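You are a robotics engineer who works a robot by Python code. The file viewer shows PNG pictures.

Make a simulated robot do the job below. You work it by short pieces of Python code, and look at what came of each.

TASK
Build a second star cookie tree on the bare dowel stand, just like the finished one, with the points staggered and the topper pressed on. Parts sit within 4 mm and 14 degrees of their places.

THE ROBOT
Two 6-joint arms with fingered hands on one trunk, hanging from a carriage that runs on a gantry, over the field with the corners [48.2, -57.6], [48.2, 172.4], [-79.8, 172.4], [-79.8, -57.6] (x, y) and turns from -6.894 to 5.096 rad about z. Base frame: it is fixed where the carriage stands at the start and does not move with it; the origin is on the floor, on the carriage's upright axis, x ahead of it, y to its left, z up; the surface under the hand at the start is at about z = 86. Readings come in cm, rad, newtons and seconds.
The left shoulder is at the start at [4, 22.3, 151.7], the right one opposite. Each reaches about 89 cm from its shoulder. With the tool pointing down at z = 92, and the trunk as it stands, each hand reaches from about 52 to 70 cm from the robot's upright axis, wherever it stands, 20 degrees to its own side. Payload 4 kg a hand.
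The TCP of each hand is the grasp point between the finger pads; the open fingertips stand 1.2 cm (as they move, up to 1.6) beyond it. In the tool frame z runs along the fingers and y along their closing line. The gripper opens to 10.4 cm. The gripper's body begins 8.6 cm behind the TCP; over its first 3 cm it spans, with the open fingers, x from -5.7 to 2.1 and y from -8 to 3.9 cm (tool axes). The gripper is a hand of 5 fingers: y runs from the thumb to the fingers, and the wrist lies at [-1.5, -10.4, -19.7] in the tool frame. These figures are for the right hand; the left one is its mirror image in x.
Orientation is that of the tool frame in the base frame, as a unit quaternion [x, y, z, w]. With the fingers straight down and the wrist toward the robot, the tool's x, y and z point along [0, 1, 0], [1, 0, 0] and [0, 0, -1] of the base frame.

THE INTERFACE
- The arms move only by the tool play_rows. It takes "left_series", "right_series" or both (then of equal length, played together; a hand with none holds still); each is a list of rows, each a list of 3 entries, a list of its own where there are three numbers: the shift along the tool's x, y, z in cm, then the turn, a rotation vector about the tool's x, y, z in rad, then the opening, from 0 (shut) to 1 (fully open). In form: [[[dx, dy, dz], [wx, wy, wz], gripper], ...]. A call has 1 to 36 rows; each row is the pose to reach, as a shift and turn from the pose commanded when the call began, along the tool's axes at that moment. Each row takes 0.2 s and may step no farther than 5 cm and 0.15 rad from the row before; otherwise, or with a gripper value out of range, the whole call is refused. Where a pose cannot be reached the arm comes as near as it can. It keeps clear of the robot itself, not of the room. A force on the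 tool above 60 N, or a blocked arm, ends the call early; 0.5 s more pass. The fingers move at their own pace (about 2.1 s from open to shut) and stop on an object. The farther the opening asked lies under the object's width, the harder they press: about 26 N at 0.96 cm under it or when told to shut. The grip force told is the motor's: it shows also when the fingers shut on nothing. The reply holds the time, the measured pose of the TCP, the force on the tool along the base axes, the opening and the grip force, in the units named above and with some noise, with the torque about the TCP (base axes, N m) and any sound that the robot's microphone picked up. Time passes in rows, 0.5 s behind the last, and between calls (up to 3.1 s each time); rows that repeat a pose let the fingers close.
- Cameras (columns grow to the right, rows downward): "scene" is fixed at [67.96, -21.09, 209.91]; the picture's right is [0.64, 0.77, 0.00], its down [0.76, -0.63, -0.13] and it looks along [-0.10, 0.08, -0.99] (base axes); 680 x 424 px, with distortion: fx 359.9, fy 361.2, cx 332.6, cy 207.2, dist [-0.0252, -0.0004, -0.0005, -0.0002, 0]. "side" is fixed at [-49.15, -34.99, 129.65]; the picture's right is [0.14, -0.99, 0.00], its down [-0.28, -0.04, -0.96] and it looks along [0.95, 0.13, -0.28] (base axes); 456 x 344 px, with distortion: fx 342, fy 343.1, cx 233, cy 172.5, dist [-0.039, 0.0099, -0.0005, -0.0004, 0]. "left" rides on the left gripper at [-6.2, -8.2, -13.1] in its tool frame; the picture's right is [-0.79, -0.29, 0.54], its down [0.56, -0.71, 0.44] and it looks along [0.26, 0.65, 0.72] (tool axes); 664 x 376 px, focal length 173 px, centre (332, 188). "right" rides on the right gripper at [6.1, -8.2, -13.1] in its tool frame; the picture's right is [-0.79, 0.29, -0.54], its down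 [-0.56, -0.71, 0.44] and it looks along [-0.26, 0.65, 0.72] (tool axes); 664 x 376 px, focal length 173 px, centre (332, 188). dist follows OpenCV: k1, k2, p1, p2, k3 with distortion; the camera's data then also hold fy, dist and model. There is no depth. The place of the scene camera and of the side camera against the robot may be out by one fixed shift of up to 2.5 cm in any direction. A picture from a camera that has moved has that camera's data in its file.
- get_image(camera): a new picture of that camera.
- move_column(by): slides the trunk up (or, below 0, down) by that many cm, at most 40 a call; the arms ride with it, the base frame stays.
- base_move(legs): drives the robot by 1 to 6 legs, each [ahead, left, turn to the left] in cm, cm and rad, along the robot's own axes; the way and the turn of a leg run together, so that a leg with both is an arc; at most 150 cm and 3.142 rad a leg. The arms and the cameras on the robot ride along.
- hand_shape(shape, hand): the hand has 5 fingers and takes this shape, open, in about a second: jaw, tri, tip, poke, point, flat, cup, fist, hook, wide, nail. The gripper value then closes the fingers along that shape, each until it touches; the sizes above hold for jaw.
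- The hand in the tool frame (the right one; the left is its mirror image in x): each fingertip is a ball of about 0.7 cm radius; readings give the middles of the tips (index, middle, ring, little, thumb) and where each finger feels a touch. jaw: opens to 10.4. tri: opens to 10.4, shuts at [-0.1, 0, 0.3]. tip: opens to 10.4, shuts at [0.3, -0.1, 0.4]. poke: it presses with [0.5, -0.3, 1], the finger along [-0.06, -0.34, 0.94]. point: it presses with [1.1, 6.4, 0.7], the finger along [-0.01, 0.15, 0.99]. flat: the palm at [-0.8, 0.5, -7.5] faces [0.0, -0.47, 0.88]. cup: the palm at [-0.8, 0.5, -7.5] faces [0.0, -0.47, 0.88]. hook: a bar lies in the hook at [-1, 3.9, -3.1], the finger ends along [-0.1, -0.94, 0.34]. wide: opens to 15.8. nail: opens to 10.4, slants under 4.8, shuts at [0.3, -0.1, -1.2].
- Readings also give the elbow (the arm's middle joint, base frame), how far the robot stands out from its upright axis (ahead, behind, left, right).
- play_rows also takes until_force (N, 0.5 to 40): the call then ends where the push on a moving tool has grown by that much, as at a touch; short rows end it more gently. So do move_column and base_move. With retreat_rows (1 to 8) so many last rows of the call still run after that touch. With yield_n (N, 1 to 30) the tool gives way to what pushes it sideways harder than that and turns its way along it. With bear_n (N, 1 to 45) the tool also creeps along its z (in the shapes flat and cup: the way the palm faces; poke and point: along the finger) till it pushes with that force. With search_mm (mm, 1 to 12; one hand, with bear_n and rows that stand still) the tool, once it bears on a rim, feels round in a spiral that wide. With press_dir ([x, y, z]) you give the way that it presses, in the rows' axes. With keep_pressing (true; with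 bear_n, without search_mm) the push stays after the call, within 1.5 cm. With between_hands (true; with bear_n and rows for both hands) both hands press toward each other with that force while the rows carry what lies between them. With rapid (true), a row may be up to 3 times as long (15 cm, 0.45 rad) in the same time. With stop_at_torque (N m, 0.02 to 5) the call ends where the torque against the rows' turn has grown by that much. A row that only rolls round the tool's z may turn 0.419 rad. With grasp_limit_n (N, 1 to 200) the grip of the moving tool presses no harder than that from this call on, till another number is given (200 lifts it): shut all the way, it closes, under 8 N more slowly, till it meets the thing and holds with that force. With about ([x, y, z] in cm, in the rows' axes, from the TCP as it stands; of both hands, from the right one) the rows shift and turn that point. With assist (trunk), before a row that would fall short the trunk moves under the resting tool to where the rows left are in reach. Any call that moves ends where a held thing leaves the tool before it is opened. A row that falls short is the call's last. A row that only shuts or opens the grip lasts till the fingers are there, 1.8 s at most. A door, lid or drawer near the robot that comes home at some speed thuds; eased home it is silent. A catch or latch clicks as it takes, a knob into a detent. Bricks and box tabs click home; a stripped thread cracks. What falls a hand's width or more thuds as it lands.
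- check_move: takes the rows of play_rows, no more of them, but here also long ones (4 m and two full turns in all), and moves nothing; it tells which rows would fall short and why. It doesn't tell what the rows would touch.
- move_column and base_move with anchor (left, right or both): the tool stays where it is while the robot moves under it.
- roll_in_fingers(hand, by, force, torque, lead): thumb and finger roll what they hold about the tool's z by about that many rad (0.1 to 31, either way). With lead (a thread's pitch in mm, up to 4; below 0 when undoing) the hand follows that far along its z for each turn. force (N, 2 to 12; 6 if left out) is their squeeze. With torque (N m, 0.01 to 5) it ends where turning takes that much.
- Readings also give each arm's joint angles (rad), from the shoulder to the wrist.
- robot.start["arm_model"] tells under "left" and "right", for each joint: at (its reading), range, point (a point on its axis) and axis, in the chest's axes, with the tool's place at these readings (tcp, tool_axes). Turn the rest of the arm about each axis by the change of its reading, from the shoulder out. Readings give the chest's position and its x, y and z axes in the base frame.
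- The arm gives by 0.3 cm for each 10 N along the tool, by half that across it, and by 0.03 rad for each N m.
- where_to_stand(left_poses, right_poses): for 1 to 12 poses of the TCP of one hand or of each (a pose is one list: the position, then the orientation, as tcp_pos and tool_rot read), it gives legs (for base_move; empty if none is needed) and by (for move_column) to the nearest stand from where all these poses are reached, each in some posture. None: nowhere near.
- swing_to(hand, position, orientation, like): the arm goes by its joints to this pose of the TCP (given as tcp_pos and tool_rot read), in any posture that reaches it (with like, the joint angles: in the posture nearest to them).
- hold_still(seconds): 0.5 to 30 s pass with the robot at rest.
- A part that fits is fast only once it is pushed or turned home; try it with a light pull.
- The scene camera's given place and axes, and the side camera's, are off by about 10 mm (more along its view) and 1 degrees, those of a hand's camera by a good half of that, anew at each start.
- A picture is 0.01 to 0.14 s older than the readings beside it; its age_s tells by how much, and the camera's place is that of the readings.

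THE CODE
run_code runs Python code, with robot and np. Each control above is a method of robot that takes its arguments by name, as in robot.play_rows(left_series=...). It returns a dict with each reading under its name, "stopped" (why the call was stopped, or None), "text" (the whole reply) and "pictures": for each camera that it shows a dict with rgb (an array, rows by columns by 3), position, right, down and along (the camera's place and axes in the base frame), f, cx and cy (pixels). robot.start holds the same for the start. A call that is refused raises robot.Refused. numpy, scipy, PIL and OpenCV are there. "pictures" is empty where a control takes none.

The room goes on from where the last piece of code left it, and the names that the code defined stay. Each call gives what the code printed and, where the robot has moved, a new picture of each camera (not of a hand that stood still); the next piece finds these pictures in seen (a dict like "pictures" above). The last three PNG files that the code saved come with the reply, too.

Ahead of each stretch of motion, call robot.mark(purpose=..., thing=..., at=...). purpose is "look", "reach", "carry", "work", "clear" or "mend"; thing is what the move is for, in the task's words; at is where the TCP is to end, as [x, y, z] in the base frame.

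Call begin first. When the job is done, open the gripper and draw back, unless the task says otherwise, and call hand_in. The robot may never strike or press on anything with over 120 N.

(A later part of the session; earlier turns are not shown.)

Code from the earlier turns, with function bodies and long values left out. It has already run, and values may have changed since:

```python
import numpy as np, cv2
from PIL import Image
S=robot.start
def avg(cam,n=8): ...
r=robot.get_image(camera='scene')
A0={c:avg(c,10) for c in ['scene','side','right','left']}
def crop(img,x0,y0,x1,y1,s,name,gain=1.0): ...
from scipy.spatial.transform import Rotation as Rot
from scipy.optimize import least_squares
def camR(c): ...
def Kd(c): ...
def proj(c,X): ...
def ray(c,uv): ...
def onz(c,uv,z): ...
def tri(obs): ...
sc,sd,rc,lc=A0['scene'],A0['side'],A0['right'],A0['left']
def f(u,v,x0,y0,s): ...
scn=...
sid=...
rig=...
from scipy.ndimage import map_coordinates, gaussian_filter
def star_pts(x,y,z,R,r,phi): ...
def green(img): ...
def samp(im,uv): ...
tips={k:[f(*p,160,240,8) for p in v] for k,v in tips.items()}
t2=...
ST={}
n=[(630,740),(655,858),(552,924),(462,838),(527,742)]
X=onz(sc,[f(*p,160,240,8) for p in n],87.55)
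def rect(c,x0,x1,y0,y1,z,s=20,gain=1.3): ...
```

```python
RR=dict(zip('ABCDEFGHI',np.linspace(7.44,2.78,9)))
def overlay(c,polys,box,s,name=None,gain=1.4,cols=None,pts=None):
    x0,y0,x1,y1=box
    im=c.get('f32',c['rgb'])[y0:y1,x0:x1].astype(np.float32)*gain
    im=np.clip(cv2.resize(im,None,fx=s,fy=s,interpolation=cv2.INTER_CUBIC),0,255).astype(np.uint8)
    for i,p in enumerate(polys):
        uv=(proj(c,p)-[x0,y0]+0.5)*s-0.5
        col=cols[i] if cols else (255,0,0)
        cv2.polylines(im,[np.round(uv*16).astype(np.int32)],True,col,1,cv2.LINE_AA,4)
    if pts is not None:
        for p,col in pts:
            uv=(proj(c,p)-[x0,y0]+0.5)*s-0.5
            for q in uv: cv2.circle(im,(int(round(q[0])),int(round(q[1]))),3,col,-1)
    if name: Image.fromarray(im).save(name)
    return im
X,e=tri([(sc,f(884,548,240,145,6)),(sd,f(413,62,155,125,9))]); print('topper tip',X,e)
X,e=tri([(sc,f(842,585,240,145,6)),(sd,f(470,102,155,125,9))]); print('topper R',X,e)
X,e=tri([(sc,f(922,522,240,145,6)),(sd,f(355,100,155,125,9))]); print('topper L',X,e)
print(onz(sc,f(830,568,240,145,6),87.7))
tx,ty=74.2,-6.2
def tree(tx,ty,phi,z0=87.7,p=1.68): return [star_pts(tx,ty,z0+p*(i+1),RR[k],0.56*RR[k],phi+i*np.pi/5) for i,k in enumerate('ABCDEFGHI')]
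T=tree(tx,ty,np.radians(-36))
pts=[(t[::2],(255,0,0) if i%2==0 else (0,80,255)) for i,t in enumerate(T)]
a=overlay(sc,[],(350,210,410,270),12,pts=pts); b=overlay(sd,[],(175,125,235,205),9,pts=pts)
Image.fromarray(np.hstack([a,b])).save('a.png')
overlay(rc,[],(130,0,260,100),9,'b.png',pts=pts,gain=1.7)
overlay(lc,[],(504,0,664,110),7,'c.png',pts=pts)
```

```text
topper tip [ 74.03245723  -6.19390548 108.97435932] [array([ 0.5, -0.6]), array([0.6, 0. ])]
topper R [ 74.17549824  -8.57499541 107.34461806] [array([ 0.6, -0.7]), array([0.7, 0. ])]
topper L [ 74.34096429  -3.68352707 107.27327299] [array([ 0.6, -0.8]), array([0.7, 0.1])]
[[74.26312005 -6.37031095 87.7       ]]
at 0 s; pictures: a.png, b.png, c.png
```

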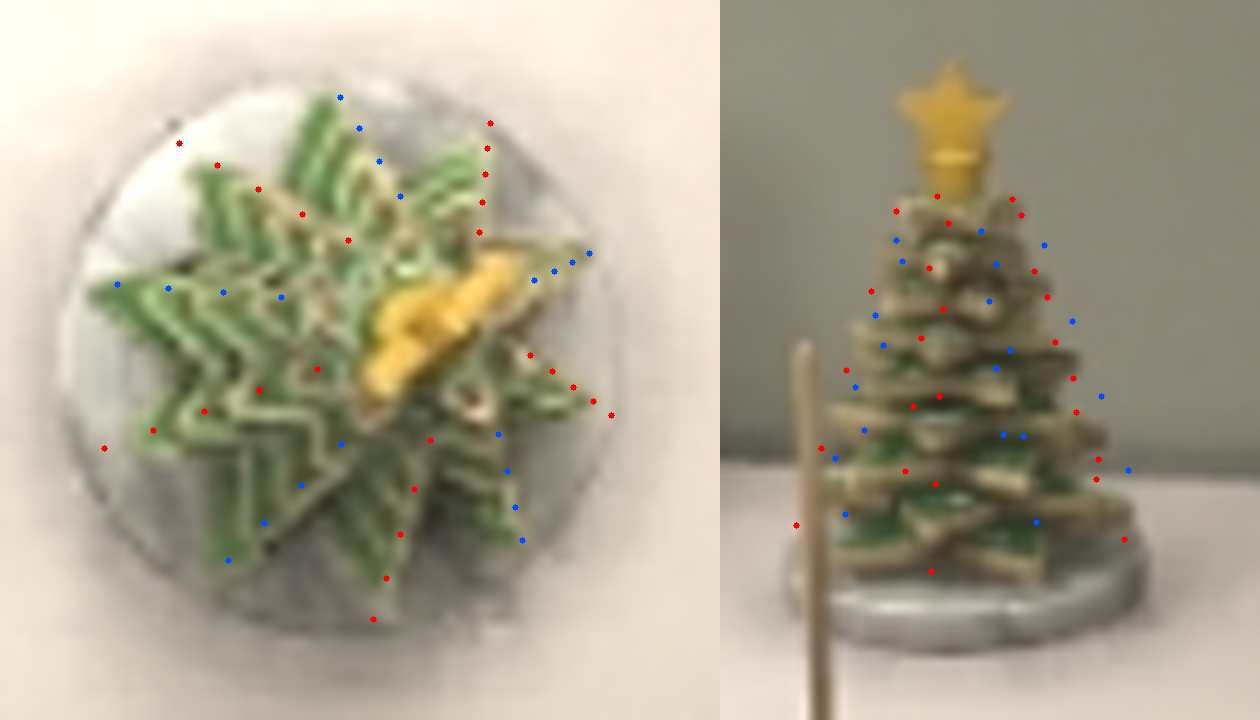

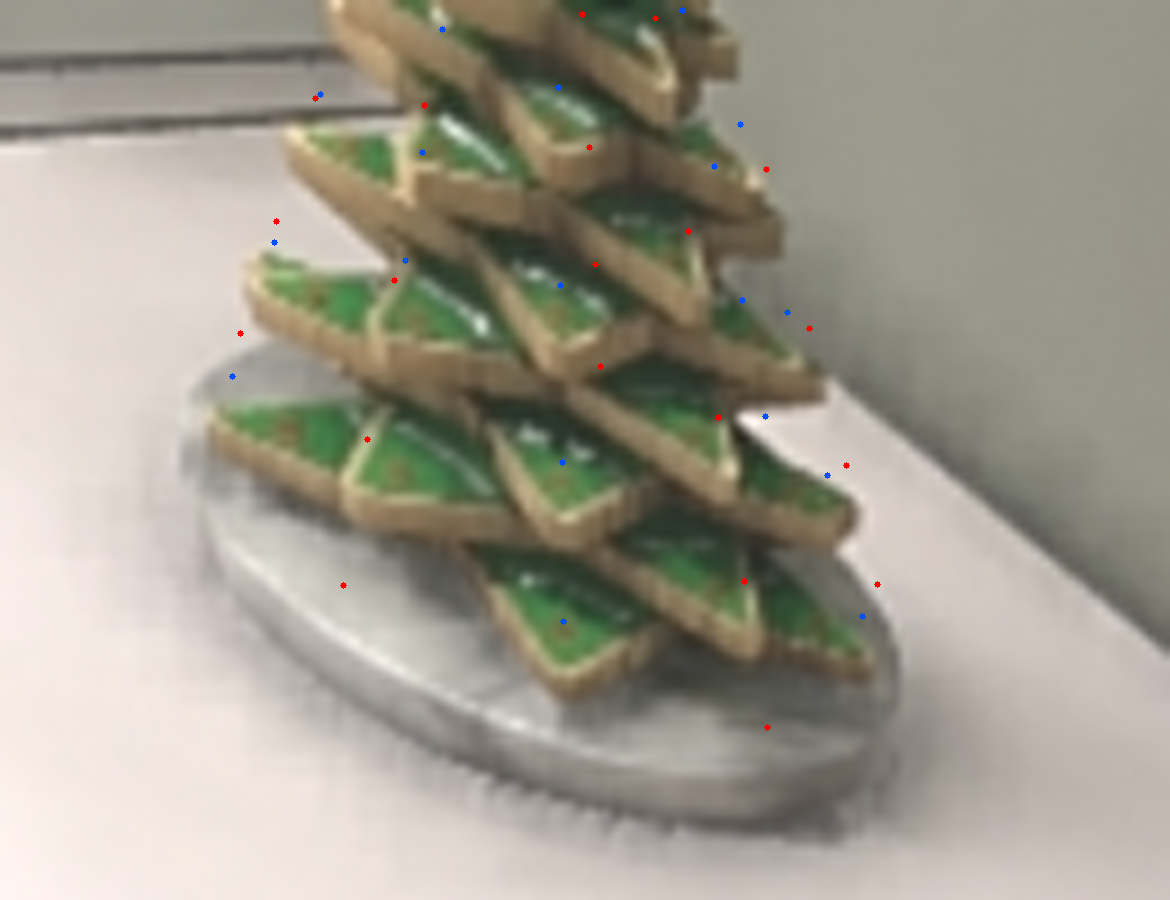

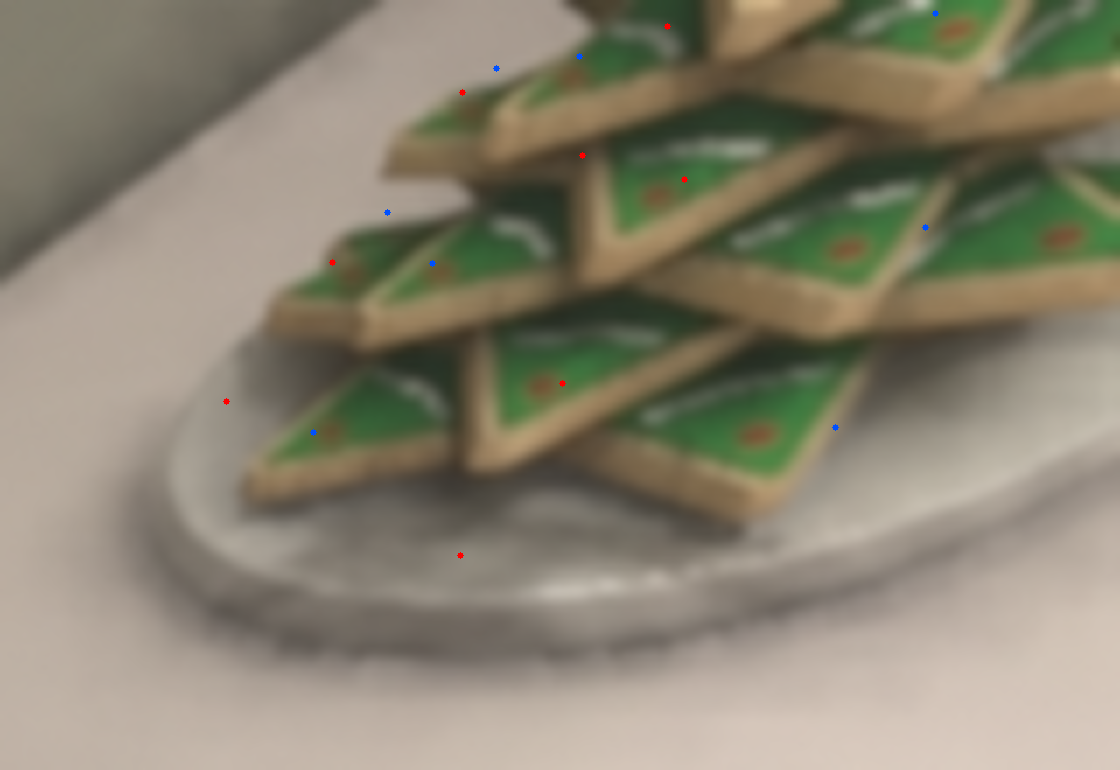

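```python
obs=[]
for L,ps in {0:[(212,412),(566,678),(870,660)],1:[(345,492),(752,625)],2:[(562,525),(852,512)],3:[(375,335),(735,470)],4:[(290,130),(560,350),(820,372)],5:[(408,168),(702,290)],6:[(555,158),(765,190)],7:[(672,90)]}.items():
    for p in ps: obs.append((rc,L,f(*p,130,0,9),0))
for L,ps in {0:[(248,475),(775,488)],1:[(485,440)],2:[(362,315),(850,298)],3:[(600,250)],4:[(495,120),(960,75)]}.items():
    for p in ps: obs.append((lc,L,f(*p,504,0,7),1))
def model(p):
    tx,ty,z0,pit,phi,R0,dR=p[:7]
    return [star_pts(tx,ty,z0+pit*i,R0-dR*i,0.56*(R0-dR*i),phi+i*np.pi/5) for i in range(9)]
def res(p):
    T=model(p); r=[]
    for c,L,uv,j in obs:
        q=proj(c,T[L][::2])+p[7+2*j:9+2*j]; d=q-uv; r+=list(d[np.argmin(np.hypot(*d.T))])
    r+=list(p[7:]/3); r+=[(p[0]-74.2)*2,(p[1]+6.3)*2]
    return np.array(r)
o=least_squares(res,[74.2,-6.3,89.4,1.68,0.05,7.44,0.58,0,0,0,0],loss='soft_l1'); print(o.x.round(3),np.degrees(o.x[4]),np.abs(o.fun).max(),o.fun.std())
T=model(o.x)
pts=[(t[::2],(255,0,0) if i%2==0 else (0,80,255)) for i,t in enumerate(T)]
a=overlay(sc,[],(350,210,410,270),12,pts=pts); b=overlay(sd,[],(175,125,235,205),9,pts=pts)
Image.fromarray(np.hstack([a,b])).save('a.png')
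overlay(rc,[],(130,0,260,100),9,'b.png',pts=pts,gain=1.7)
ims=[rect(c,x-9,x+9,y-9,y+9,87.7,s=20,gain=g) for c,x,y,g in [(sc,44.6,-8.3,1.0),(rc,44.6,-8.3,1.4),(sd,44.6,-8.3,1.3),(sc,74.2,-6.3,1.2),(rc,74.2,-6.3,1.6),(lc,74.2,-6.3,1.3)]]
Image.fromarray(np.vstack([np.hstack(ims[:3]),np.hstack(ims[3:])])).save('c.png')
```

```text
[ 7.4415e+01 -6.1730e+00  8.9537e+01  1.7220e+00 -1.7000e-02  7.4530e+00
  5.8300e-01 -3.8900e-01 -1.3760e+00 -3.4800e-01 -3.3050e+00] -0.9489968911894903 1.6487050616850993 0.601643107114889
at 0 s; pictures: a.png, b.png, c.png
```

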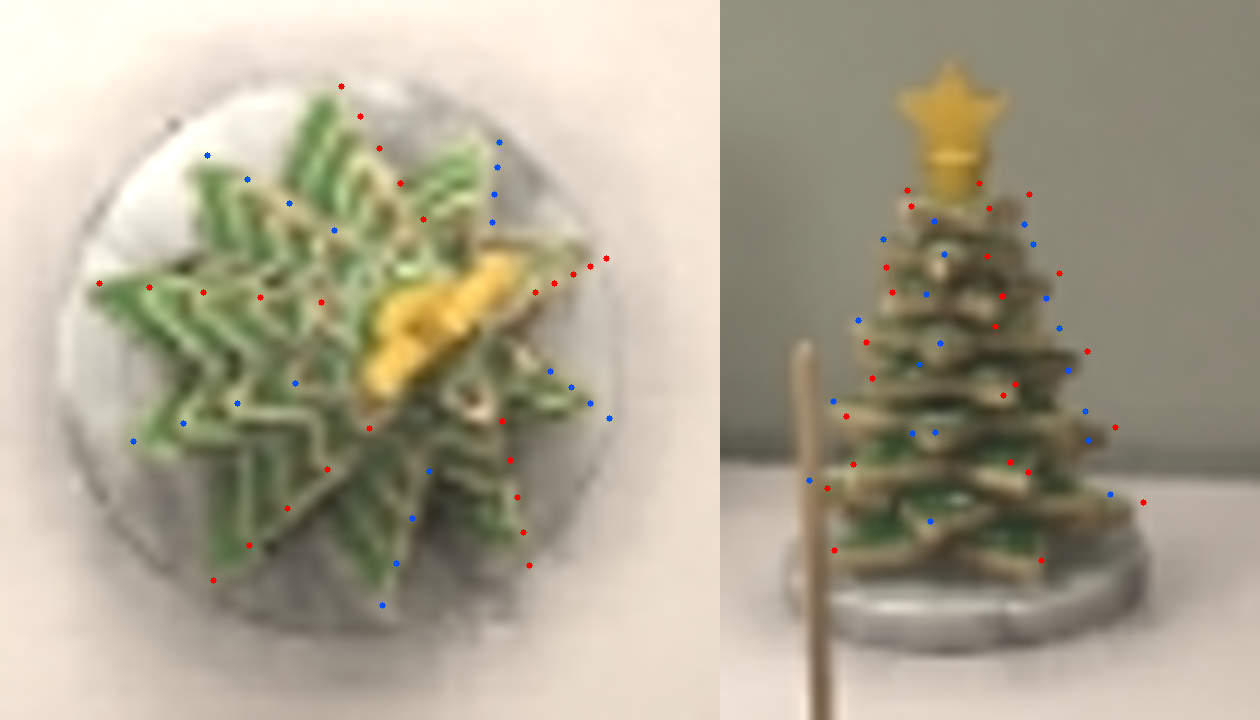

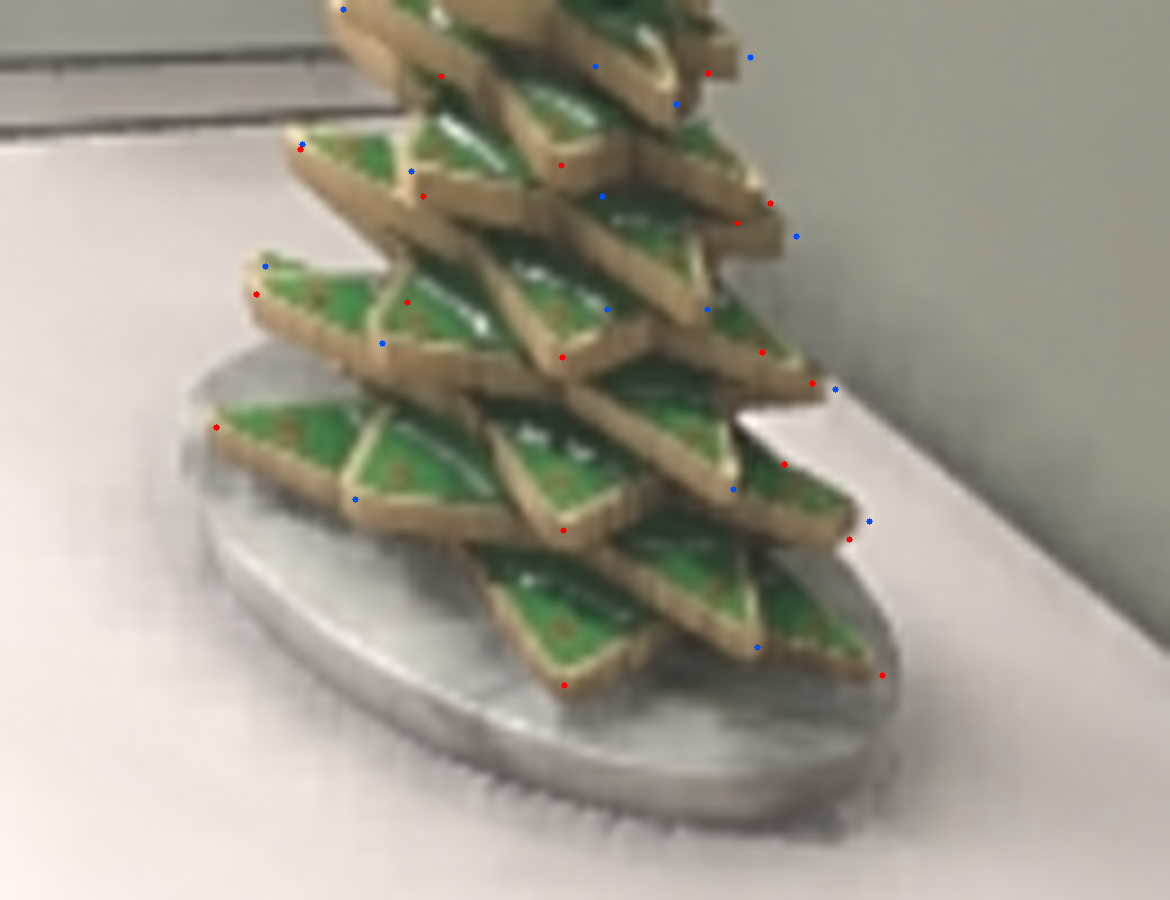

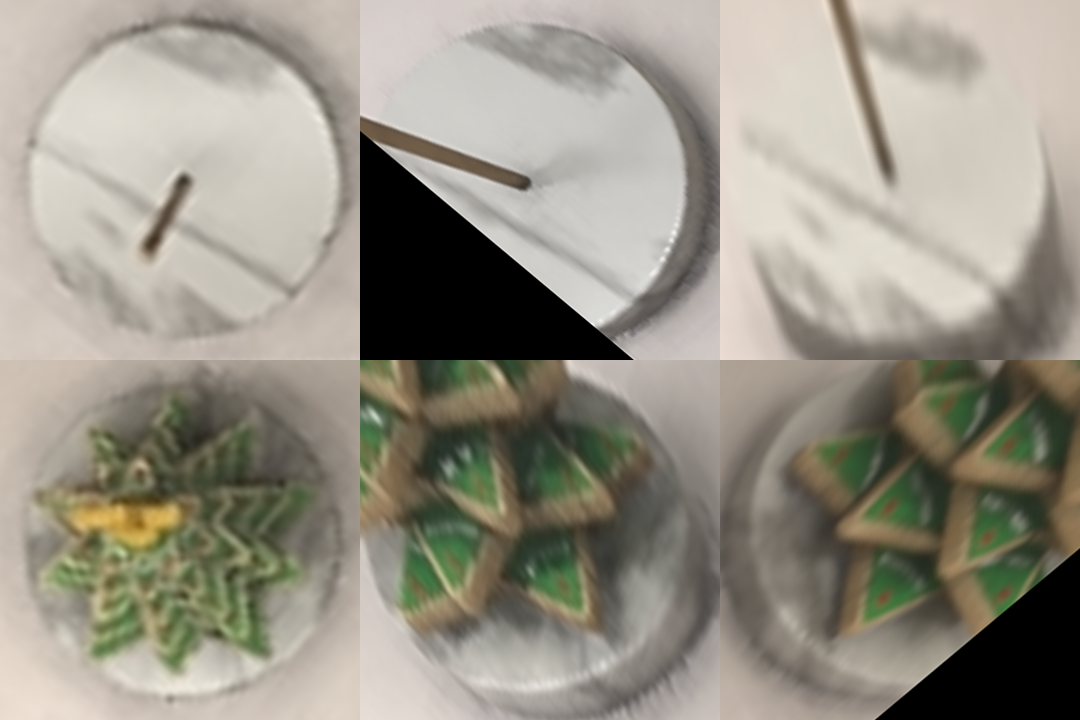

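```python
AM=S['arm_model']
def fk(side,q,allp=False):
    m=AM[side]; R=np.eye(3); t=np.zeros(3); pts=[]; axs=[]
    for i in range(7):
        p=np.array(m['point'][i]); a=np.array(m['axis'][i])
        pts.append(R@p+t); axs.append(R@a)
        if not a.any(): continue
        Ri=Rot.from_rotvec(a/np.linalg.norm(a)*(q[i]-m['at'][i])).as_matrix()
        t=R@(p-Ri@p)+t; R=R@Ri
    P=R@np.array(m['tcp'])+t; Rt=R@np.array(m['tool_axes']).T
    return (P,Rt,np.array(pts),np.array(axs)) if allp else (P,Rt)
J6=[0,1,3,4,5,6]
def ik(side,P,Rt,q0,it=60):
    q=np.array(q0,float); rg=np.array(AM[side]['range'])
    for _ in range(it):
        p,R,pts,axs=fk(side,q,True)
        e=np.r_[P-p,30*Rot.from_matrix(Rt@R.T).as_rotvec()]
        if np.linalg.norm(e)<0.01: break
        J=np.array([np.r_[np.cross(axs[i],p-pts[i]),30*axs[i]] for i in J6]).T
        dq=np.linalg.solve(J.T@J+1.0*np.eye(6),J.T@e); n=np.abs(dq).max()
        if n>0.3: dq*=0.3/n
        q[J6]+=dq; q=np.clip(q,rg[:,0],rg[:,1])
    return q,np.linalg.norm(e)
R0=np.array([[0,1,0],[1,0,0],[0,0,-1.]]).T
def Rz(a): return Rot.from_rotvec([0,0,a]).as_matrix()
def toolR(yaw,tilt=0,pitch=0): return Rz(np.radians(yaw))@R0@Rot.from_rotvec([0,np.radians(tilt),0]).as_matrix()@Rot.from_rotvec([np.radians(pitch),0,0]).as_matrix()
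def tochest(b,P,R):
    Rb=Rz(b[2]); return Rb.T@(np.array(P,float)-[b[0],b[1],b[3]]),Rb.T@R
qR=np.array(S['right_joint angles'])
def margin(side,q):
    rg=np.array(AM[side]['range']); return np.min(np.minimum(q-rg[:,0],rg[:,1]-q)[J6])
import time; t=time.time()
pl={'dow_lo':(44.5,-10.5,89),'dow_hi':(44.5,-10.5,109),'A':(69,-68,87),'B':(73.7,-38,87),'D':(73,-53,87),'E':(43.5,-70,87),'F':(52,-30,87)}
for b in [(0,0,0,151.7),(0,-20,0,151.7),(5,-20,0,145),(0,-15,0,135),(5,-25,0.0,140),(10,-25,0.3,145),(0,0,-0.4,135),(10,-5,-0.4,145)]:
    print(b)
    for k,p in pl.items():
        ok=[]
        for yaw in range(-60,121,10):
            q,e=ik('right',*tochest(b,p,toolR(yaw)),qR,40)
            if e<0.1 and margin('right',q)>0.08: ok.append(yaw)
        print('  ',k,ok)
print(time.time()-t)
```

```text
(0, 0, 0, 151.7)
   dow_lo [20, 30, 40, 50, 60, 70, 80, 90, 100, 110, 120]
   dow_hi [60, 70, 80]
   A []
   B []
   D []
   E []
   F [-60, -50, -40, -30, -20, -10, 0, 10, 20, 30, 40, 50, 60]
(0, -20, 0, 151.7)
   dow_lo []
   dow_hi []
   A []
   B []
   D []
   E [-60, -50, -40, -30, -20, -10, 0, 10, 20, 30, 40]
   F [0, 10, 20, 30, 40, 50, 60, 70, 80]
(5, -20, 0, 145)
   dow_lo []
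   dow_hi []
   A []
   B []
   D []
   E [-60, -50, -40, -30, -20, -10, 0, 10, 20, 30, 40, 50, 60, 70, 80, 90, 100, 110]
   F [30, 40, 50, 60, 70, 80, 90, 100, 110, 120]
(0, -15, 0, 135)
   dow_lo []
   dow_hi []
   A []
   B [-10, 0]
   D []
   E [-60, -50, -40, -30, -20, -10, 0, 10, 20, 30, 40, 50, 60, 70, 80, 90]
   F [10, 20, 30, 40, 50, 60, 70, 80, 90, 100, 110]
(5, -25, 0.0, 140)
   dow_lo []
   dow_hi []
   A [-60, -50, -40, -30, -20, -10, 0, 10, 20]
   B [-20, -10, 0, 10, 20, 30]
   D [-50, -40, -30, -20, -10, 0, 10, 20, 30]
   E [-60, -50, -40, -30, -20, -10, 0, 10, 20, 30, 40, 50, 60, 70, 80, 90, 100, 110]
   F [70, 80, 90, 100, 110, 120]
(10, -25, 0.3, 145)
   dow_lo []
   dow_hi []
   A [-60, -50, -40, -30, -20, -10, 0, 10, 20, 30, 40, 50]
   B [-60, -50, -40, -30, -20, -10, 0, 10, 20, 30, 40, 50, 60, 70, 80]
   D [-60, -50, -40, -30, -20, -10, 0, 10, 20, 30, 40, 50, 60, 70]
   E [-60, -50, -40, -30, -20, -10, 0, 30, 40, 50]
   F [20, 30, 40, 50, 60, 70, 80, 90, 100, 110, 120]
(0, 0, -0.4, 135)
   dow_lo []
   dow_hi []
   A []
   B []
   D []
   E [-60, -50, -40, -30, -20]
   F [10, 20, 30, 40, 50, 60, 70, 80]
(10, -5, -0.4, 145)
   dow_lo []
   dow_hi []
   A []
   B []
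   D []
   E [-60, -50, -40, -30, -20, -10, 0, 10]
   F [20, 30, 40, 50, 60, 70, 80, 90, 100, 110]
33.817981481552124
at 0 s; pictures: none, as the robot has not moved
```

```python
def bfk(side,Q):
    m=AM[side]; N=len(Q); R=np.tile(np.eye(3),(N,1,1)); t=np.zeros((N,3)); pts=[];axs=[]
    for i in J6:
        p=np.array(m['point'][i]); a=np.array(m['axis'][i]); a=a/np.linalg.norm(a)
        pts.append(R@p+t); axs.append(R@a)
        K=np.array([[0,-a[2],a[1]],[a[2],0,-a[0]],[-a[1],a[0],0]]); th=(Q[:,i]-m['at'][i])[:,None,None]
        Ri=np.eye(3)+np.sin(th)*K+(1-np.cos(th))*(K@K)
        t=np.einsum('nij,nj->ni',R,p-Ri@p)+t; R=R@Ri
    return R@np.array(m['tcp'])+t,R@np.array(m['tool_axes']).T,np.stack(pts,1),np.stack(axs,1)
def bik(side,P,Rt,q0,it=30):
    N=len(P); Q=np.tile(q0,(N,1)).astype(float) if np.ndim(q0)==1 else q0.copy(); rg=np.array(AM[side]['range'])
    for _ in range(it):
        p,R,pts,axs=bfk(side,Q)
        E=Rt@R.transpose(0,2,1); v=0.5*np.stack([E[:,2,1]-E[:,1,2],E[:,0,2]-E[:,2,0],E[:,1,0]-E[:,0,1]],1)
        s=np.linalg.norm(v,axis=1); ang=np.arctan2(s,(np.trace(E,axis1=1,axis2=2)-1)/2); v=v*(ang/np.maximum(s,1e-9))[:,None]
        e=np.c_[P-p,30*v]
        JT=np.concatenate([np.cross(axs,p[:,None]-pts),30*axs],2)
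        dq=np.linalg.solve(JT@JT.transpose(0,2,1)+np.eye(6),(JT@e[...,None]))[...,0]
        dq*=np.minimum(1,0.4/np.maximum(np.abs(dq).max(1),1e-9))[:,None]
        Q[:,J6]+=dq; Q=np.clip(Q,rg[:,0],rg[:,1])
    mg=np.minimum(Q-rg[:,0],rg[:,1]-Q)[:,J6].min(1)
    return Q,np.linalg.norm(e,axis=1),mg
# map of reach in the chest frame
qseed=np.array([0.39,0.41,0,1.52,-0.41,-1.27,0.02])
print(fk('right',qseed), fk('right',np.array([0.39,0.41,0,1.52,0.41,-1.27,-0.02])))
xs=np.arange(10,92,4); ys=np.arange(-90,41,4); yaws=np.arange(-60,121,15)
import itertools
t=time.time()
for dz in [-67,-45]:
    G=np.array(list(itertools.product(xs,ys,yaws)))
    Rs={y:toolR(y) for y in yaws}
    Q,e,mg=bik('right',np.c_[G[:,:2],np.full(len(G),dz)],np.array([Rs[y] for y in G[:,2]]),np.array([0.39,0.41,0,1.52,0.41,-1.27,-0.02]))
    ok=((e<0.1)&(mg>0.05)).reshape(len(xs),len(ys),len(yaws))
    print(dz,'   ',' '.join(f'{y:3d}' for y in ys[::-1]))
    for i in range(len(xs))[::-1]:
        print(f'x={xs[i]:3d}  ',' '.join((f'{ok[i,j].sum():3d}' if ok[i,j].any() else '  .') for j in range(len(ys))[::-1]))
print(time.time()-t)
```

```text
(array([ 55.32885052, -57.24244986, -30.29649818]), array([[ 0.27567948,  0.95469395, -0.11207496],
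       [ 0.68618359, -0.27710128, -0.67258299],
       [-0.67316717,  0.10851301, -0.73148609]])) (array([ 59.07185253, -42.72799901, -40.06494136]), array([[ 0.0028884 ,  0.99999467, -0.00174622],
       [ 0.99998472, -0.00289701, -0.0048261 ],
       [-0.00483138, -0.00173281, -0.99998712]]))
-67      38  34  30  26  22  18  14  10   6   2  -2  -6 -10 -14 -18 -22 -26 -30 -34 -38 -42 -46 -50 -54 -58 -62 -66 -70 -74 -78 -82 -86 -90
x= 90     .   .   .   .   .   .   .   .   .   .   .   .   .   .   .   .   .   .   .   .   .   .   .   .   .   .   .   .   .   .   .   .   .
x= 86     .   .   .   .   .   .   .   .   .   .   .   .   .   .   .   .   .   .   .   .   .   .   .   .   .   .   .   .   .   .   .   .   .
x= 82     .   .   .   .   .   .   .   .   .   .   .   .   .   .   .   .   .   .   .   .   .   .   .   .   .   .   .   .   .   .   .   .   .
x= 78     .   .   .   .   .   .   .   .   .   .   .   .   .   .   .   .   .   .   .   .   .   .   .   .   .   .   .   .   .   .   .   .   .
x= 74     .   .   .   .   .   .   .   .   .   .   .   .   .   .   .   .   .   .   .   .   .   .   .   .   .   .   .   .   .   .   .   .   .
x= 70     .   .   .   .   .   .   .   .   .   .   .   .   .   .   .   .   .   .   .   .   .   .   .   .   .   .   .   .   .   .   .   .   .
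x= 66     .   .   .   .   .   .   .   .   .   .   .   .   .   .   .   .   .   .   .   .   .   .   .   .   .   .   .   .   .   .   .   .   .
x= 62     .   .   .   .   .   .   .   .   .   .   .   .   .   .   .   .   .   .   .   .   .   .   .   .   .   .   .   .   .   .   .   .   .
x= 58     .   .   .   .   .   .   .   .   .   .   .   .   3   4   5   5   5   4   3   1   .   .   .   .   .   .   .   .   .   .   .   .   .
x= 54     .   .   .   .   .   .   .   .   .   .   5   7   7   8   9   8   8   8   7   6   6   4   .   .   .   .   .   .   .   .   .   .   .
x= 50     .   .   .   .   .   .   .   .   .   1   3   6   9  10  10  10  10   9   8   8   7   6   5   3   .   .   .   .   .   .   .   .   .
x= 46     .   .   .   .   .   .   .   .   .   2   4   6   9  12  12  11  11  10  10   9   8   7   6   5   4   .   .   .   .   .   .   .   .
x= 42     .   .   .   .   .   .   .   .   .   2   5   7   8  12  13  13  13  12  11  10   9   8   7   6   5   3   .   .   .   .   .   .   .
x= 38     .   .   .   .   .   .   .   .   .   .   5   6   8  11  13  13  13  13  13  12  11   9   8   7   6   4   3   .   .   .   .   .   .
x= 34     .   .   .   .   .   .   .   .   .   .   4   6   7  10  13  13  13  13  13  13  13  11   9   8   6   5   4   2   .   .   .   .   .
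x= 30     .   .   .   .   .   .   .   .   .   .   .   5   7   9  12  13  13  13  13  13  13  13  11   9   7   6   4   3   .   .   .   .   .
x= 26     .   .   .   .   .   .   .   .   .   .   .   5   7   8  12  13  13  13  13  13  13  13  13  10   8   6   5   3   1   .   .   .   .
x= 22     .   .   .   .   .   .   .   .   .   .   .   5   7   8  12  13  13  13  13  13  13  13  13  13   8   7   5   4   2   .   .   .   .
x= 18     .   .   .   .   .   .   .   .   .   .   .   3   7   9  12  13  13  13  13  13  13  13  13  13   8   7   5   4   2   .   .   .   .
x= 14     .   .   .   .   .   .   .   .   .   .   .   3   8  10  12  13  13  13  13  13  13  12  12  11   9   5   4   3   2   .   .   .   .
x= 10     .   .   .   .   .   .   .   .   .   .   .   2   7  10  12  13  13  13  13  13  12  12  12  11  12   4   4   2   1   .   .   .   .
-45      38  34  30  26  22  18  14  10   6   2  -2  -6 -10 -14 -18 -22 -26 -30 -34 -38 -42 -46 -50 -54 -58 -62 -66 -70 -74 -78 -82 -86 -90
x= 90     .   .   .   .   .   .   .   .   .   .   .   .   .   .   .   .   .   .   .   .   .   .   .   .   .   .   .   .   .   .   .   .   .
x= 86     .   .   .   .   .   .   .   .   .   .   .   .   .   .   .   .   .   .   .   .   .   .   .   .   .   .   .   .   .   .   .   .   .
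x= 82     .   .   .   .   .   .   .   .   .   .   .   .   .   .   .   .   .   .   .   .   .   .   .   .   .   .   .   .   .   .   .   .   .
x= 78     .   .   .   .   .   .   .   .   .   .   .   .   .   .   .   .   .   .   .   .   .   .   .   .   .   .   .   .   .   .   .   .   .
x= 74     .   .   .   .   .   .   .   .   .   .   .   .   2   3   3   4   4   3   3   .   .   .   .   .   .   .   .   .   .   .   .   .   .
x= 70     .   .   .   .   .   .   .   .   .   .   2   4   7   7   7   8   8   7   7   6   6   4   .   .   .   .   .   .   .   .   .   .   .
x= 66     .   .   .   .   .   .   .   .   .   1   2   4   6  10  10   9   9   9   8   8   7   6   6   5   .   .   .   .   .   .   .   .   .
x= 62     .   .   .   .   .   .   .   .   .   2   3   5   6   8  11  11  11  10  10   9   9   8   7   6   5   4   .   .   .   .   .   .   .
x= 58     .   .   .   .   .   .   .   .   .   2   3   6   7   9  11  13  12  12  11  11  10   9   8   7   6   5   4   .   .   .   .   .   .
x= 54     .   .   .   .   .   .   .   .   .   .   4   5   7   7   9  12  12  12  12  13  11  10   9   8   7   6   5   4   .   .   .   .   .
x= 50     .   .   .   .   .   .   .   .   .   .   1   3   4   5   7   9  11  11  11  11  11  12  11  10   8   7   6   5   4   .   .   .   .
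x= 46     .   .   .   .   .   .   .   .   .   .   .   2   3   5   6   8  11  11  11  11  11  11  11  11  10   8   7   6   5   3   .   .   .
x= 42     .   .   .   .   .   .   .   .   .   .   .   .   2   3   6   8  11  11  11  12  12  12  11  11  11   9   8   7   5   4   2   .   .
x= 38     .   .   .   .   .   .   .   .   .   .   .   .   1   3   6   7   9  12  12  12  12  12  12  12  11  11   9   7   6   5   3   .   .
x= 34     .   .   .   .   .   .   .   .   .   .   .   .   .   3   5   7  10  12  12  12  13  10   8   7   6   6   6   5   5   5   4   2   .
x= 30     .   .   .   .   .   .   .   .   .   .   .   .   .   2   5   7   9  12  13  10   8   7   6   5   5   5   5   4   3   5   3   2   .
x= 26     .   .   .   .   .   .   .   .   .   .   .   .   .   2   3   4   7  12   9   7   6   4   4   3   4   5   5   4   2   2   4   3   1
x= 22     .   .   .   .   .   .   .   .   .   .   .   .   .   .   1   2   4   7   7   5   3   2   1   1   2   4   5   5   2   1   2   3   1
x= 18     .   .   .   .   .   .   .   .   .   .   .   .   .   .   .   .   2   3   4   2   1   .   .   .   .   2   4   5   1   1   1   3   2
x= 14     .   .   .   .   .   .   .   .   .   .   .   .   .   .   .   .   .   2   2   1   .   .   .   .   .   .   3   5   2   .   1   .   2
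x= 10     .   .   .   .   .   .   .   .   .   .   .   .   .   .   .   .   .   .   .   .   .   .   .   .   .   .   .   4   2   .   1   .   2
3.5681161880493164
at 0 s; pictures: none, as the robot has not moved
```

```python
xs=np.arange(0,81,2.5); ys=np.arange(-90,11,2.5); yaws=np.arange(-120,131,10); dzs=np.arange(-70,-24,5)
G=np.array(list(itertools.product(xs,ys,yaws))); Rs={y:toolR(y) for y in yaws}; RG=np.array([Rs[y] for y in G[:,2]])
TAB=[];t=time.time()
for dz in dzs:
    Q,e,mg=bik('right',np.c_[G[:,:2],np.full(len(G),dz)],RG,np.array([0.39,0.41,0,1.52,0.41,-1.27,-0.02]),22)
    m=np.minimum(mg,(Q[:,3]-0.25)); 
    TAB.append(np.where(e<0.15,m,-0.2).reshape(len(xs),len(ys),len(yaws)))
TAB=np.array(TAB); print(time.time()-t)
```

```text
47.565733909606934
at 0 s; pictures: none, as the robot has not moved
```

```python
def look(B,p,yaw):
    c,s=np.cos(B[:,2]),np.sin(B[:,2]); dx=p[0]-B[:,0]; dy=p[1]-B[:,1]
    x=c*dx+s*dy; y=-s*dx+c*dy; dz=p[2]-B[:,3]; yw=yaw-np.degrees(B[:,2])
    return map_coordinates(TAB,[(dz+70)/5,x/2.5,(y+90)/2.5,(yw+120)/10],order=1,cval=-0.2)
B=np.array(list(itertools.product(np.arange(-10,41,2.5),np.arange(-57.5,10,2.5),np.arange(-0.6,1.5,0.1),[135,140,145,150,154])))
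DOW=np.array([44.6,-8.3])
# grip: hole lies along tool +x, a notch points along tool -x -> a point lies along tool +x ; tool x azimuth = yaw+90
def tcp_for(c,yaw,off): return np.array(c[:2])-off*np.array([np.cos(np.radians(yaw+90)),np.sin(np.radians(yaw+90))])
sc_all=[];ch=[]
for i,k in enumerate('ABCDEFGHI'):
    off=RR[k]*0.4
    ph=np.degrees(ST[k]['phi']); ys_=[ph-90+72*j for j in range(-1,4)]
    m=np.array([np.minimum(*[look(B,[*tcp_for([ST[k]['x'],ST[k]['y']],y,off),z],y) for z in (87.3,94)]) for y in ys_])
    ys2=[36*(i%2)-90+72*j for j in range(-1,4)]
    m2=np.array([np.minimum(*[look(B,[*tcp_for(DOW,y,off),z],y) for z in (89+1.7*i,108)]) for y in ys2])
    sc_all+= [m.max(0),m2.max(0)]; ch+=[np.array(ys_)[m.argmax(0)],np.array(ys2)[m2.argmax(0)]]
sc_all=np.array(sc_all); ch=np.array(ch); w=sc_all.min(0)
for i in np.argsort(-w)[:25]: print(B[i].round(2),w[i].round(2),ch[0::2,i].round(0),ch[1:4:2,i])
```

```text
[  0.  -32.5   0.9 154. ] 0.24 [-25.  -2. -51. -28. 117.  99. -32.  -8.  14.] [126.  90.]
[  0.  -35.    0.9 154. ] 0.23 [-25.  -2. -51. -28. 117.  99. -32.  64.  14.] [126.  90.]
[  0.  -30.    0.8 154. ] 0.21 [-25.  -2.  93. -28. 117.  99.  40.  -8.  14.] [126.  90.]
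[ -5.  -25.    0.7 145. ] 0.21 [-25.  -2.  93. -28. 117.  99.  40.  -8.  14.] [54. 90.]
[ -2.5 -27.5   0.8 150. ] 0.21 [-25.  -2.  93. -28. 117.  99. -32.  -8.  14.] [54. 90.]
[  2.5 -32.5   0.8 154. ] 0.21 [-25.  -2. -51. -28. 117.  99.  40.  64.  14.] [126.  90.]
[  0.  -32.5   0.8 154. ] 0.2 [-25.  -2.  93. -28. 117.  99.  40.  -8.  14.] [126.  90.]
[  2.5 -30.    0.8 154. ] 0.19 [-25.  -2. -51. -28. 117.  99. -32.  64.  14.] [126.  90.]
[ -2.5 -22.5   0.7 145. ] 0.19 [-25.  -2.  93. -28. 117.  99. -32.  64.  14.] [54. 90.]
[ -5.  -32.5   0.9 150. ] 0.19 [-25.  -2. -51. -28. 117.  99. -32.  -8.  14.] [54. 90.]
[-10.  -27.5   0.7 140. ] 0.19 [-25.  -2.  93. -28. 117.  27.  40.  64.  14.] [54. 90.]
[  2.5 -27.5   0.8 154. ] 0.19 [-25.  -2. -51. -28. 117.  99. -32.  -8.  14.] [126.  90.]
[ -2.5 -35.    0.8 150. ] 0.18 [-25.  -2.  93. -28. 117.  99.  40.  64.  14.] [126.  90.]
[  0.  -37.5   0.9 154. ] 0.17 [-25.  -2.  93. -28. 117.  99.  40.  64.  14.] [54. 90.]
[ -2.5 -37.5   1.  154. ] 0.17 [-25.  -2. -51. -28. 117.  99. -32.  -8.  14.] [54. 90.]
[  0.  -25.    0.8 150. ] 0.17 [-25.  -2. -51. -28. 117.  99. -32.  64.  14.] [54. 90.]
[  5.  -30.    0.8 154. ] 0.17 [-25.  -2. -51. -28. 117.  99. -32.  64.  86.] [126.  90.]
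[ -2.5 -30.    0.8 150. ] 0.17 [-25.  -2.  93. -28. 117.  99.  40.  -8.  14.] [54. 90.]
[  2.5 -35.    0.8 154. ] 0.17 [-25.  -2.  93. -28. 117.  99.  40.  64.  14.] [126.  90.]
[  0.  -27.5   0.8 154. ] 0.17 [-25.  -2.  93. -28. 117.  99. -32.  -8.  14.] [54. 90.]
[  5.  -57.5   1.2 154. ] 0.16 [-25.  -2.  21.  44. -27.  99.  40. 136.  86.] [54. 90.]
[  2.5 -37.5   0.9 154. ] 0.16 [-25.  -2. -51. -28. 117.  99.  40.  64.  14.] [126.  90.]
[ -2.5 -32.5   0.8 150. ] 0.16 [-25.  -2.  93. -28. 117.  99.  40.  64.  14.] [54. 90.]
[  2.5 -35.    0.9 154. ] 0.16 [-25.  -2. -51. -28. 117.  99. -32.  64.  14.] [126.  90.]
[  0.  -42.5   1.  154. ] 0.16 [-25.  -2. -51. -28. 117.  99.  40.  -8.  14.] [54. 90.]
at 0 s; pictures: none, as the robot has not moved
```

```python
B=np.array(list(itertools.product(np.arange(-10,15,1.),np.arange(-50,-15,1.),np.arange(0.5,1.2,0.05),[151.7])))
sc_all=[];ch=[]
for i,k in enumerate('ABCDEFGHI'):
    off=RR[k]*0.2+1.7 if i<6 else 1.0
    ph=np.degrees(ST[k]['phi']); ys_=[ph-90+72*j for j in range(0,4)]
    m=np.array([np.minimum(*[look(B,[*tcp_for([ST[k]['x'],ST[k]['y']],y,off),z],y) for z in (87.4,94)]) for y in ys_])
    ys2=[36*(i%2)-90+72*j for j in range(1,3)]
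    m2=np.array([np.minimum(*[look(B,[*tcp_for(DOW,y,off),z],y) for z in (89+1.7*i,108)]) for y in ys2])
    sc_all+= [m.max(0),m2.max(0)]; ch+=[np.array(ys_)[m.argmax(0)],np.array(ys2)[m2.argmax(0)]]
tp=np.minimum(look(B,[50.8,-37.2,89],0),np.minimum(look(B,[*DOW,106],0),look(B,[*DOW,111],0)))
sc_all=np.array(sc_all); ch=np.array(ch); w=sc_all.min(0)
for i in np.argsort(-w)[:8]: print(B[i].round(2),w[i].round(2),tp[i].round(2),ch[0::2,i].round(0),ch[1:4:2,i])
w2=np.minimum(w,tp)
for i in np.argsort(-w2)[:5]: print(B[i].round(2),w[i].round(2),tp[i].round(2),ch[0::2,i].round(0),ch[1:4:2,i])
qs=np.array([0.39,0.41,0,1.52,0.41,-1.27,-0.02])
def table(b,tilt=0):
    for i,k in enumerate('ABCDEFGHI'):
        off=RR[k]*0.2+1.7 if i<6 else 1.0
        ph=np.degrees(ST[k]['phi']); s=k
        for y in [ph-90+72*j for j in range(0,4)]:
            q,e=ik('right',*tochest(b,[*tcp_for([ST[k]['x'],ST[k]['y']],y,off),87.4],toolR(y,tilt)),qs)
            if e<0.1: 
                el=Rz(b[2])@fk('right',q,True)[2][3]+[b[0],b[1],b[3]]
                s+=f' | {y:.0f}: {q[J6].round(2)} el {el.round(0)}'
        print(s)
    for y in (0,18,54,90,126):
        for z in (89,98,108,112):
            q,e=ik('right',*tochest(b,[*tcp_for(DOW,y,3 if y else 0),z],toolR(y,tilt)),qs); print(y,z,q[J6].round(2),round(e,2))
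table((-2,-30,0.85,151.7))
print(onz(sd,[[413,185],[450,255],[395,184]],86))
```

```text
[ -3.  -31.    0.9 151.7] 0.25 -0.11 [-25.  -2. -51. -28. 117.  99. -32.  -8.  14.] [54. 90.]
[ -3.   -31.     0.85 151.7 ] 0.24 -0.17 [-25.  -2.  93. -28. 117.  99. -32.  -8.  14.] [54. 90.]
[ -3.  -32.    0.9 151.7] 0.23 -0.12 [-25.  -2. -51. -28. 117.  99. -32.  -8.  14.] [54. 90.]
[ -2.   -30.     0.85 151.7 ] 0.22 -0.19 [-25.  -2.  93. -28. 117.  99. -32.  -8.  14.] [54. 90.]
[ -3.   -32.     0.85 151.7 ] 0.22 -0.19 [-25.  -2.  93. -28. 117.  99. -32.  -8.  14.] [54. 90.]
[ -3.  -33.    0.9 151.7] 0.21 -0.09 [-25.  -2. -51. -28. 117.  99. -32.  64.  14.] [54. 90.]
[ -1.   -29.     0.85 151.7 ] 0.21 -0.2 [-25.  -2. -51. -28. 117.  99. -32.  64.  14.] [54. 90.]
[ -2.   -29.     0.85 151.7 ] 0.2 -0.19 [-25.  -2.  93. -28. 117.  99. -32.  -8.  14.] [54. 90.]
[ -5.  -36.    1.  151.7] 0.13 0.13 [-25.  -2. -51. -28. 117.  99. -32.  64.  14.] [54. 90.]
[ -5.  -37.    1.  151.7] 0.12 0.13 [-25.  -2. -51. -28. 117.  99. -32.  64.  14.] [54. 90.]
[ -5.   -33.     0.95 151.7 ] 0.1 0.1 [-25.  -2. -51. -28. 117.  99. -32.  -8.  14.] [54. 90.]
[ -5.  -38.    1.  151.7] 0.08 0.12 [-25.  -2. -51. -28. 117.  99. -32.  64.  14.] [54. 90.]
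[ -4.  -36.    1.  151.7] 0.07 0.11 [-25.  -2. -51. -28. 117.  99. -32.  64.  14.] [54. 90.]
A | -25: [-0.24  0.74  0.67  0.22 -0.32  1.31] el [ 33. -59. 126.]
B | -2: [ 0.25  0.47  0.67 -0.04 -0.49  0.9 ] el [ 36. -44. 123.]
C | -123: [-0.1   0.42  1.26  0.28 -1.81  2.87] el [ 28. -51. 120.] | -51: [-0.5   0.4   1.51 -0.28 -1.21  2.02] el [ 19. -60. 122.] | 21: [-0.69  0.64  1.32 -0.38 -0.16  1.39] el [ 23. -67. 129.] | 93: [-0.34  0.87  1.1   1.88 -0.89 -1.71] el [ 34. -62. 130.]
D | -28: [ 0.05  0.6   0.7  -0.05 -0.61  1.4 ] el [ 35. -51. 123.]
E | -99: [-0.77  0.61  1.54  0.27 -1.35  2.73] el [ 21. -68. 129.] | -27: [-1.02  0.62  1.29 -0.73 -0.48  2.53] el [ 18. -72. 134.] | 45: [-0.87  0.69  0.9  -0.02  0.61  0.76] el [ 22. -70. 132.] | 117: [-0.42  0.9   0.69  2.05 -1.26 -2.49] el [ 34. -64. 131.]
F | -117: [ 0.36  0.07  0.82 -0.11 -1.8   2.85] el [ 29. -32. 121.] | -45: [-0.07  0.03  1.28 -0.64 -1.32  1.83] el [ 19. -42. 117.] | 27: [-0.28  0.28  1.47 -0.08 -0.61  0.59] el [ 20. -53. 119.] | 99: [ 0.    0.51  1.25  1.18 -1.04 -1.3 ] el [ 32. -50. 122.]
G | -104: [ 0.35  0.36  0.65 -0.06 -1.53  2.46] el [ 36. -39. 122.] | -32: [-0.16  0.42  1.21 -0.28 -0.99  1.63] el [ 27. -52. 120.] | 40: [-0.28  0.67  1.25  0.89 -0.41 -0.18] el [ 31. -59. 125.]
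H | -80: [-0.19  0.57  1.1   0.07 -1.33  2.21] el [ 30. -56. 123.] | -8: [-0.55  0.69  1.16 -0.17 -0.4   1.58] el [ 26. -65. 127.] | 64: [-0.18  0.9   0.65  2.13 -0.83 -1.71] el [ 37. -60. 130.]
I | -58: [ 0.33  0.18  0.75 -0.48 -1.27  1.98] el [ 31. -35. 121.] | 14: [-0.01  0.35  1.15 -0.09 -0.62  0.77] el [ 28. -47. 119.] | 86: [ 0.31  0.56  0.76  1.27 -0.97 -1.41] el [ 39. -45. 125.]
0 89 [ 0.08 -0.26  1.11 -0.95 -0.93  1.31] 0.0
0 98 [ 0.03 -0.35  1.46 -0.89 -1.12  1.03] 0.0
0 108 [ 0.07 -0.4   1.73 -0.91 -1.32  0.78] 2.61
0 112 [ 0.12 -0.4   1.82 -0.94 -1.41  0.69] 4.75
18 89 [-0.03 -0.19  1.3  -0.69 -0.78  0.86] 0.0
18 98 [-0.06 -0.26  1.64 -0.61 -1.03  0.62] 0.0
18 108 [-0.01 -0.34  1.91 -0.62 -1.29  0.41] 0.0
18 112 [ 0.04 -0.38  2.   -0.64 -1.4   0.34] 0.01
54 89 [ 0.   -0.06  1.4   0.02 -0.76 -0.12] 0.0
54 98 [-0.03 -0.07  1.72 -0.   -1.05 -0.12] 0.0
54 108 [ 0.03 -0.1   1.99 -0.02 -1.38 -0.13] 0.0
54 112 [ 0.08 -0.11  2.07 -0.04 -1.51 -0.13] 0.0
90 89 [ 0.16  0.07  1.3   0.57 -1.01 -0.91] 0.0
90 98 [ 0.11  0.08  1.63  0.51 -1.26 -0.75] 0.0
90 108 [ 0.15  0.11  1.9   0.51 -1.52 -0.59] 0.0
90 112 [ 0.19  0.12  1.98  0.52 -1.63 -0.53] 0.0
126 89 [ 0.41  0.09  0.96  0.74 -1.31 -1.55] 0.0
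126 98 [ 0.32  0.1   1.38  0.73 -1.56 -1.33] 0.0
126 108 [ 0.34  0.13  1.67  0.78 -1.79 -1.12] 0.0
126 112 [ 0.37  0.15  1.76  0.82 -1.87 -1.03] 0.0
[[ 91.97293211 -90.50682705  86.        ]
 [ 33.49221779 -79.13963051  86.        ]
 [ 92.38763691 -83.47285552  86.        ]]
at 0 s; pictures: none, as the robot has not moved
```

```python
print(np.array([robot.get_image(camera='right')['pictures']['right']['position'] for _ in range(4)]))
w=0.9; M=np.array([[np.sin(w)/w,-(1-np.cos(w))/w],[(1-np.cos(w))/w,np.sin(w)/w]]); v=np.linalg.solve(M,[-3,-32]); print(v)
robot.mark(purpose='reach',thing='largest star cookie',at=[67.5,-68.6,87.5])
r=robot.base_move(legs=[[float(v[0]),float(v[1]),w]]); print(r['text'])
r=robot.hand_shape(shape='tri',hand='right'); print(r['text'])
```

```text
[[ 32.82 -40.71 125.12]
 [ 32.82 -40.71 125.12]
 [ 32.82 -40.71 125.12]
 [ 32.82 -40.71 125.12]]
[-17.19471244 -28.460266  ]
clock: 2.8
left_tcp_pos: [-0.35, 41.26, 111.86]
left_tool_rot: [0.322, 0.947, 0.001, 0.0]
left_force: [-0.5, 0.7, -0.1]
left_ft_torque: [-0.02, -0.01, 0.0]
left_grip_width: 10.36
left_grasp_force: 0.1
left_shape: jaw
left_fingertips: [[-1.16, 5.85, 0.25], [0.91, 5.92, 0.36], [3.1, 5.89, -0.09], [5.5, 5.46, -1.82], [0.03, -5.89, 0.19]]
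left_joint angles: [0.394, 0.407, 0.0, 1.522, 0.412, -1.274, -0.019]
left_elbow: [-19.72, 5.4, 123.85]
right_tcp_pos: [59.35, -27.63, 111.93]
right_tool_rot: [0.322, 0.947, 0.0, -0.001]
right_force: [-0.6, -0.3, -0.4]
right_ft_torque: [-0.02, -0.02, 0.0]
right_grip_width: 10.36
right_grasp_force: 0.1
right_shape: jaw
right_fingertips: [[1.08, 5.8, 0.28], [-1.02, 5.89, 0.42], [-3.09, 5.84, -0.03], [-5.58, 5.55, -1.82], [-0.02, -5.88, 0.17]]
right_joint angles: [-0.588, 1.292, 0.0, 2.054, 0.55, -0.653, 0.822]
right_elbow: [42.01, -64.51, 142.32]
trunk travel left (down, up): [-77.0, 3.0]
robot x, y, heading: [-2.99, -32.0, 0.912]
stands out: [66.9, 9.4, 48.8, 62.9]
chest position: [-2.77, -31.6, 151.77]
chest axes: [[0.6095, 0.7928, 0.0001], [-0.7928, 0.6095, 0.0002], [0.0001, -0.0002, 1.0]]
clock: 3.7
left_tcp_pos: [-0.4, 41.22, 111.78]
left_tool_rot: [0.322, 0.947, 0.0, 0.0]
left_force: [-0.1, 0.1, 0.3]
left_ft_torque: [0.03, -0.01, 0.01]
left_grip_width: 10.36
left_grasp_force: 0.0
left_shape: jaw
left_fingertips: [[-1.16, 5.85, 0.25], [0.91, 5.92, 0.36], [3.1, 5.89, -0.09], [5.5, 5.46, -1.82], [0.03, -5.89, 0.19]]
left_joint angles: [0.394, 0.407, 0.0, 1.522, 0.412, -1.274, -0.019]
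left_elbow: [-19.72, 5.4, 123.85]
right_tcp_pos: [59.35, -27.68, 111.92]
right_tool_rot: [0.322, 0.947, 0.0, -0.001]
right_force: [-0.9, 0.0, 0.5]
right_ft_torque: [-0.01, 0.01, -0.03]
right_grip_width: 10.37
right_grasp_force: 0.0
right_shape: tri
right_fingertips: [[1.08, 5.8, 0.28], [-1.02, 5.89, 0.42], [-2.6, -0.84, -5.13], [-4.19, -1.01, -5.7], [-0.02, -5.88, 0.17]]
right_joint angles: [-0.588, 1.29, 0.0, 2.054, 0.55, -0.653, 0.822]
right_elbow: [42.01, -64.51, 142.32]
trunk travel left (down, up): [-77.0, 3.0]
robot x, y, heading: [-2.99, -32.04, 0.914]
stands out: [66.8, 9.4, 48.7, 62.9]
chest position: [-2.76, -31.65, 151.76]
chest axes: [[0.6093, 0.793, 0.0], [-0.793, 0.6093, 0.0], [0.0, 0.0, 1.0]]
at 4 s; pictures: scene, right, left, side
```

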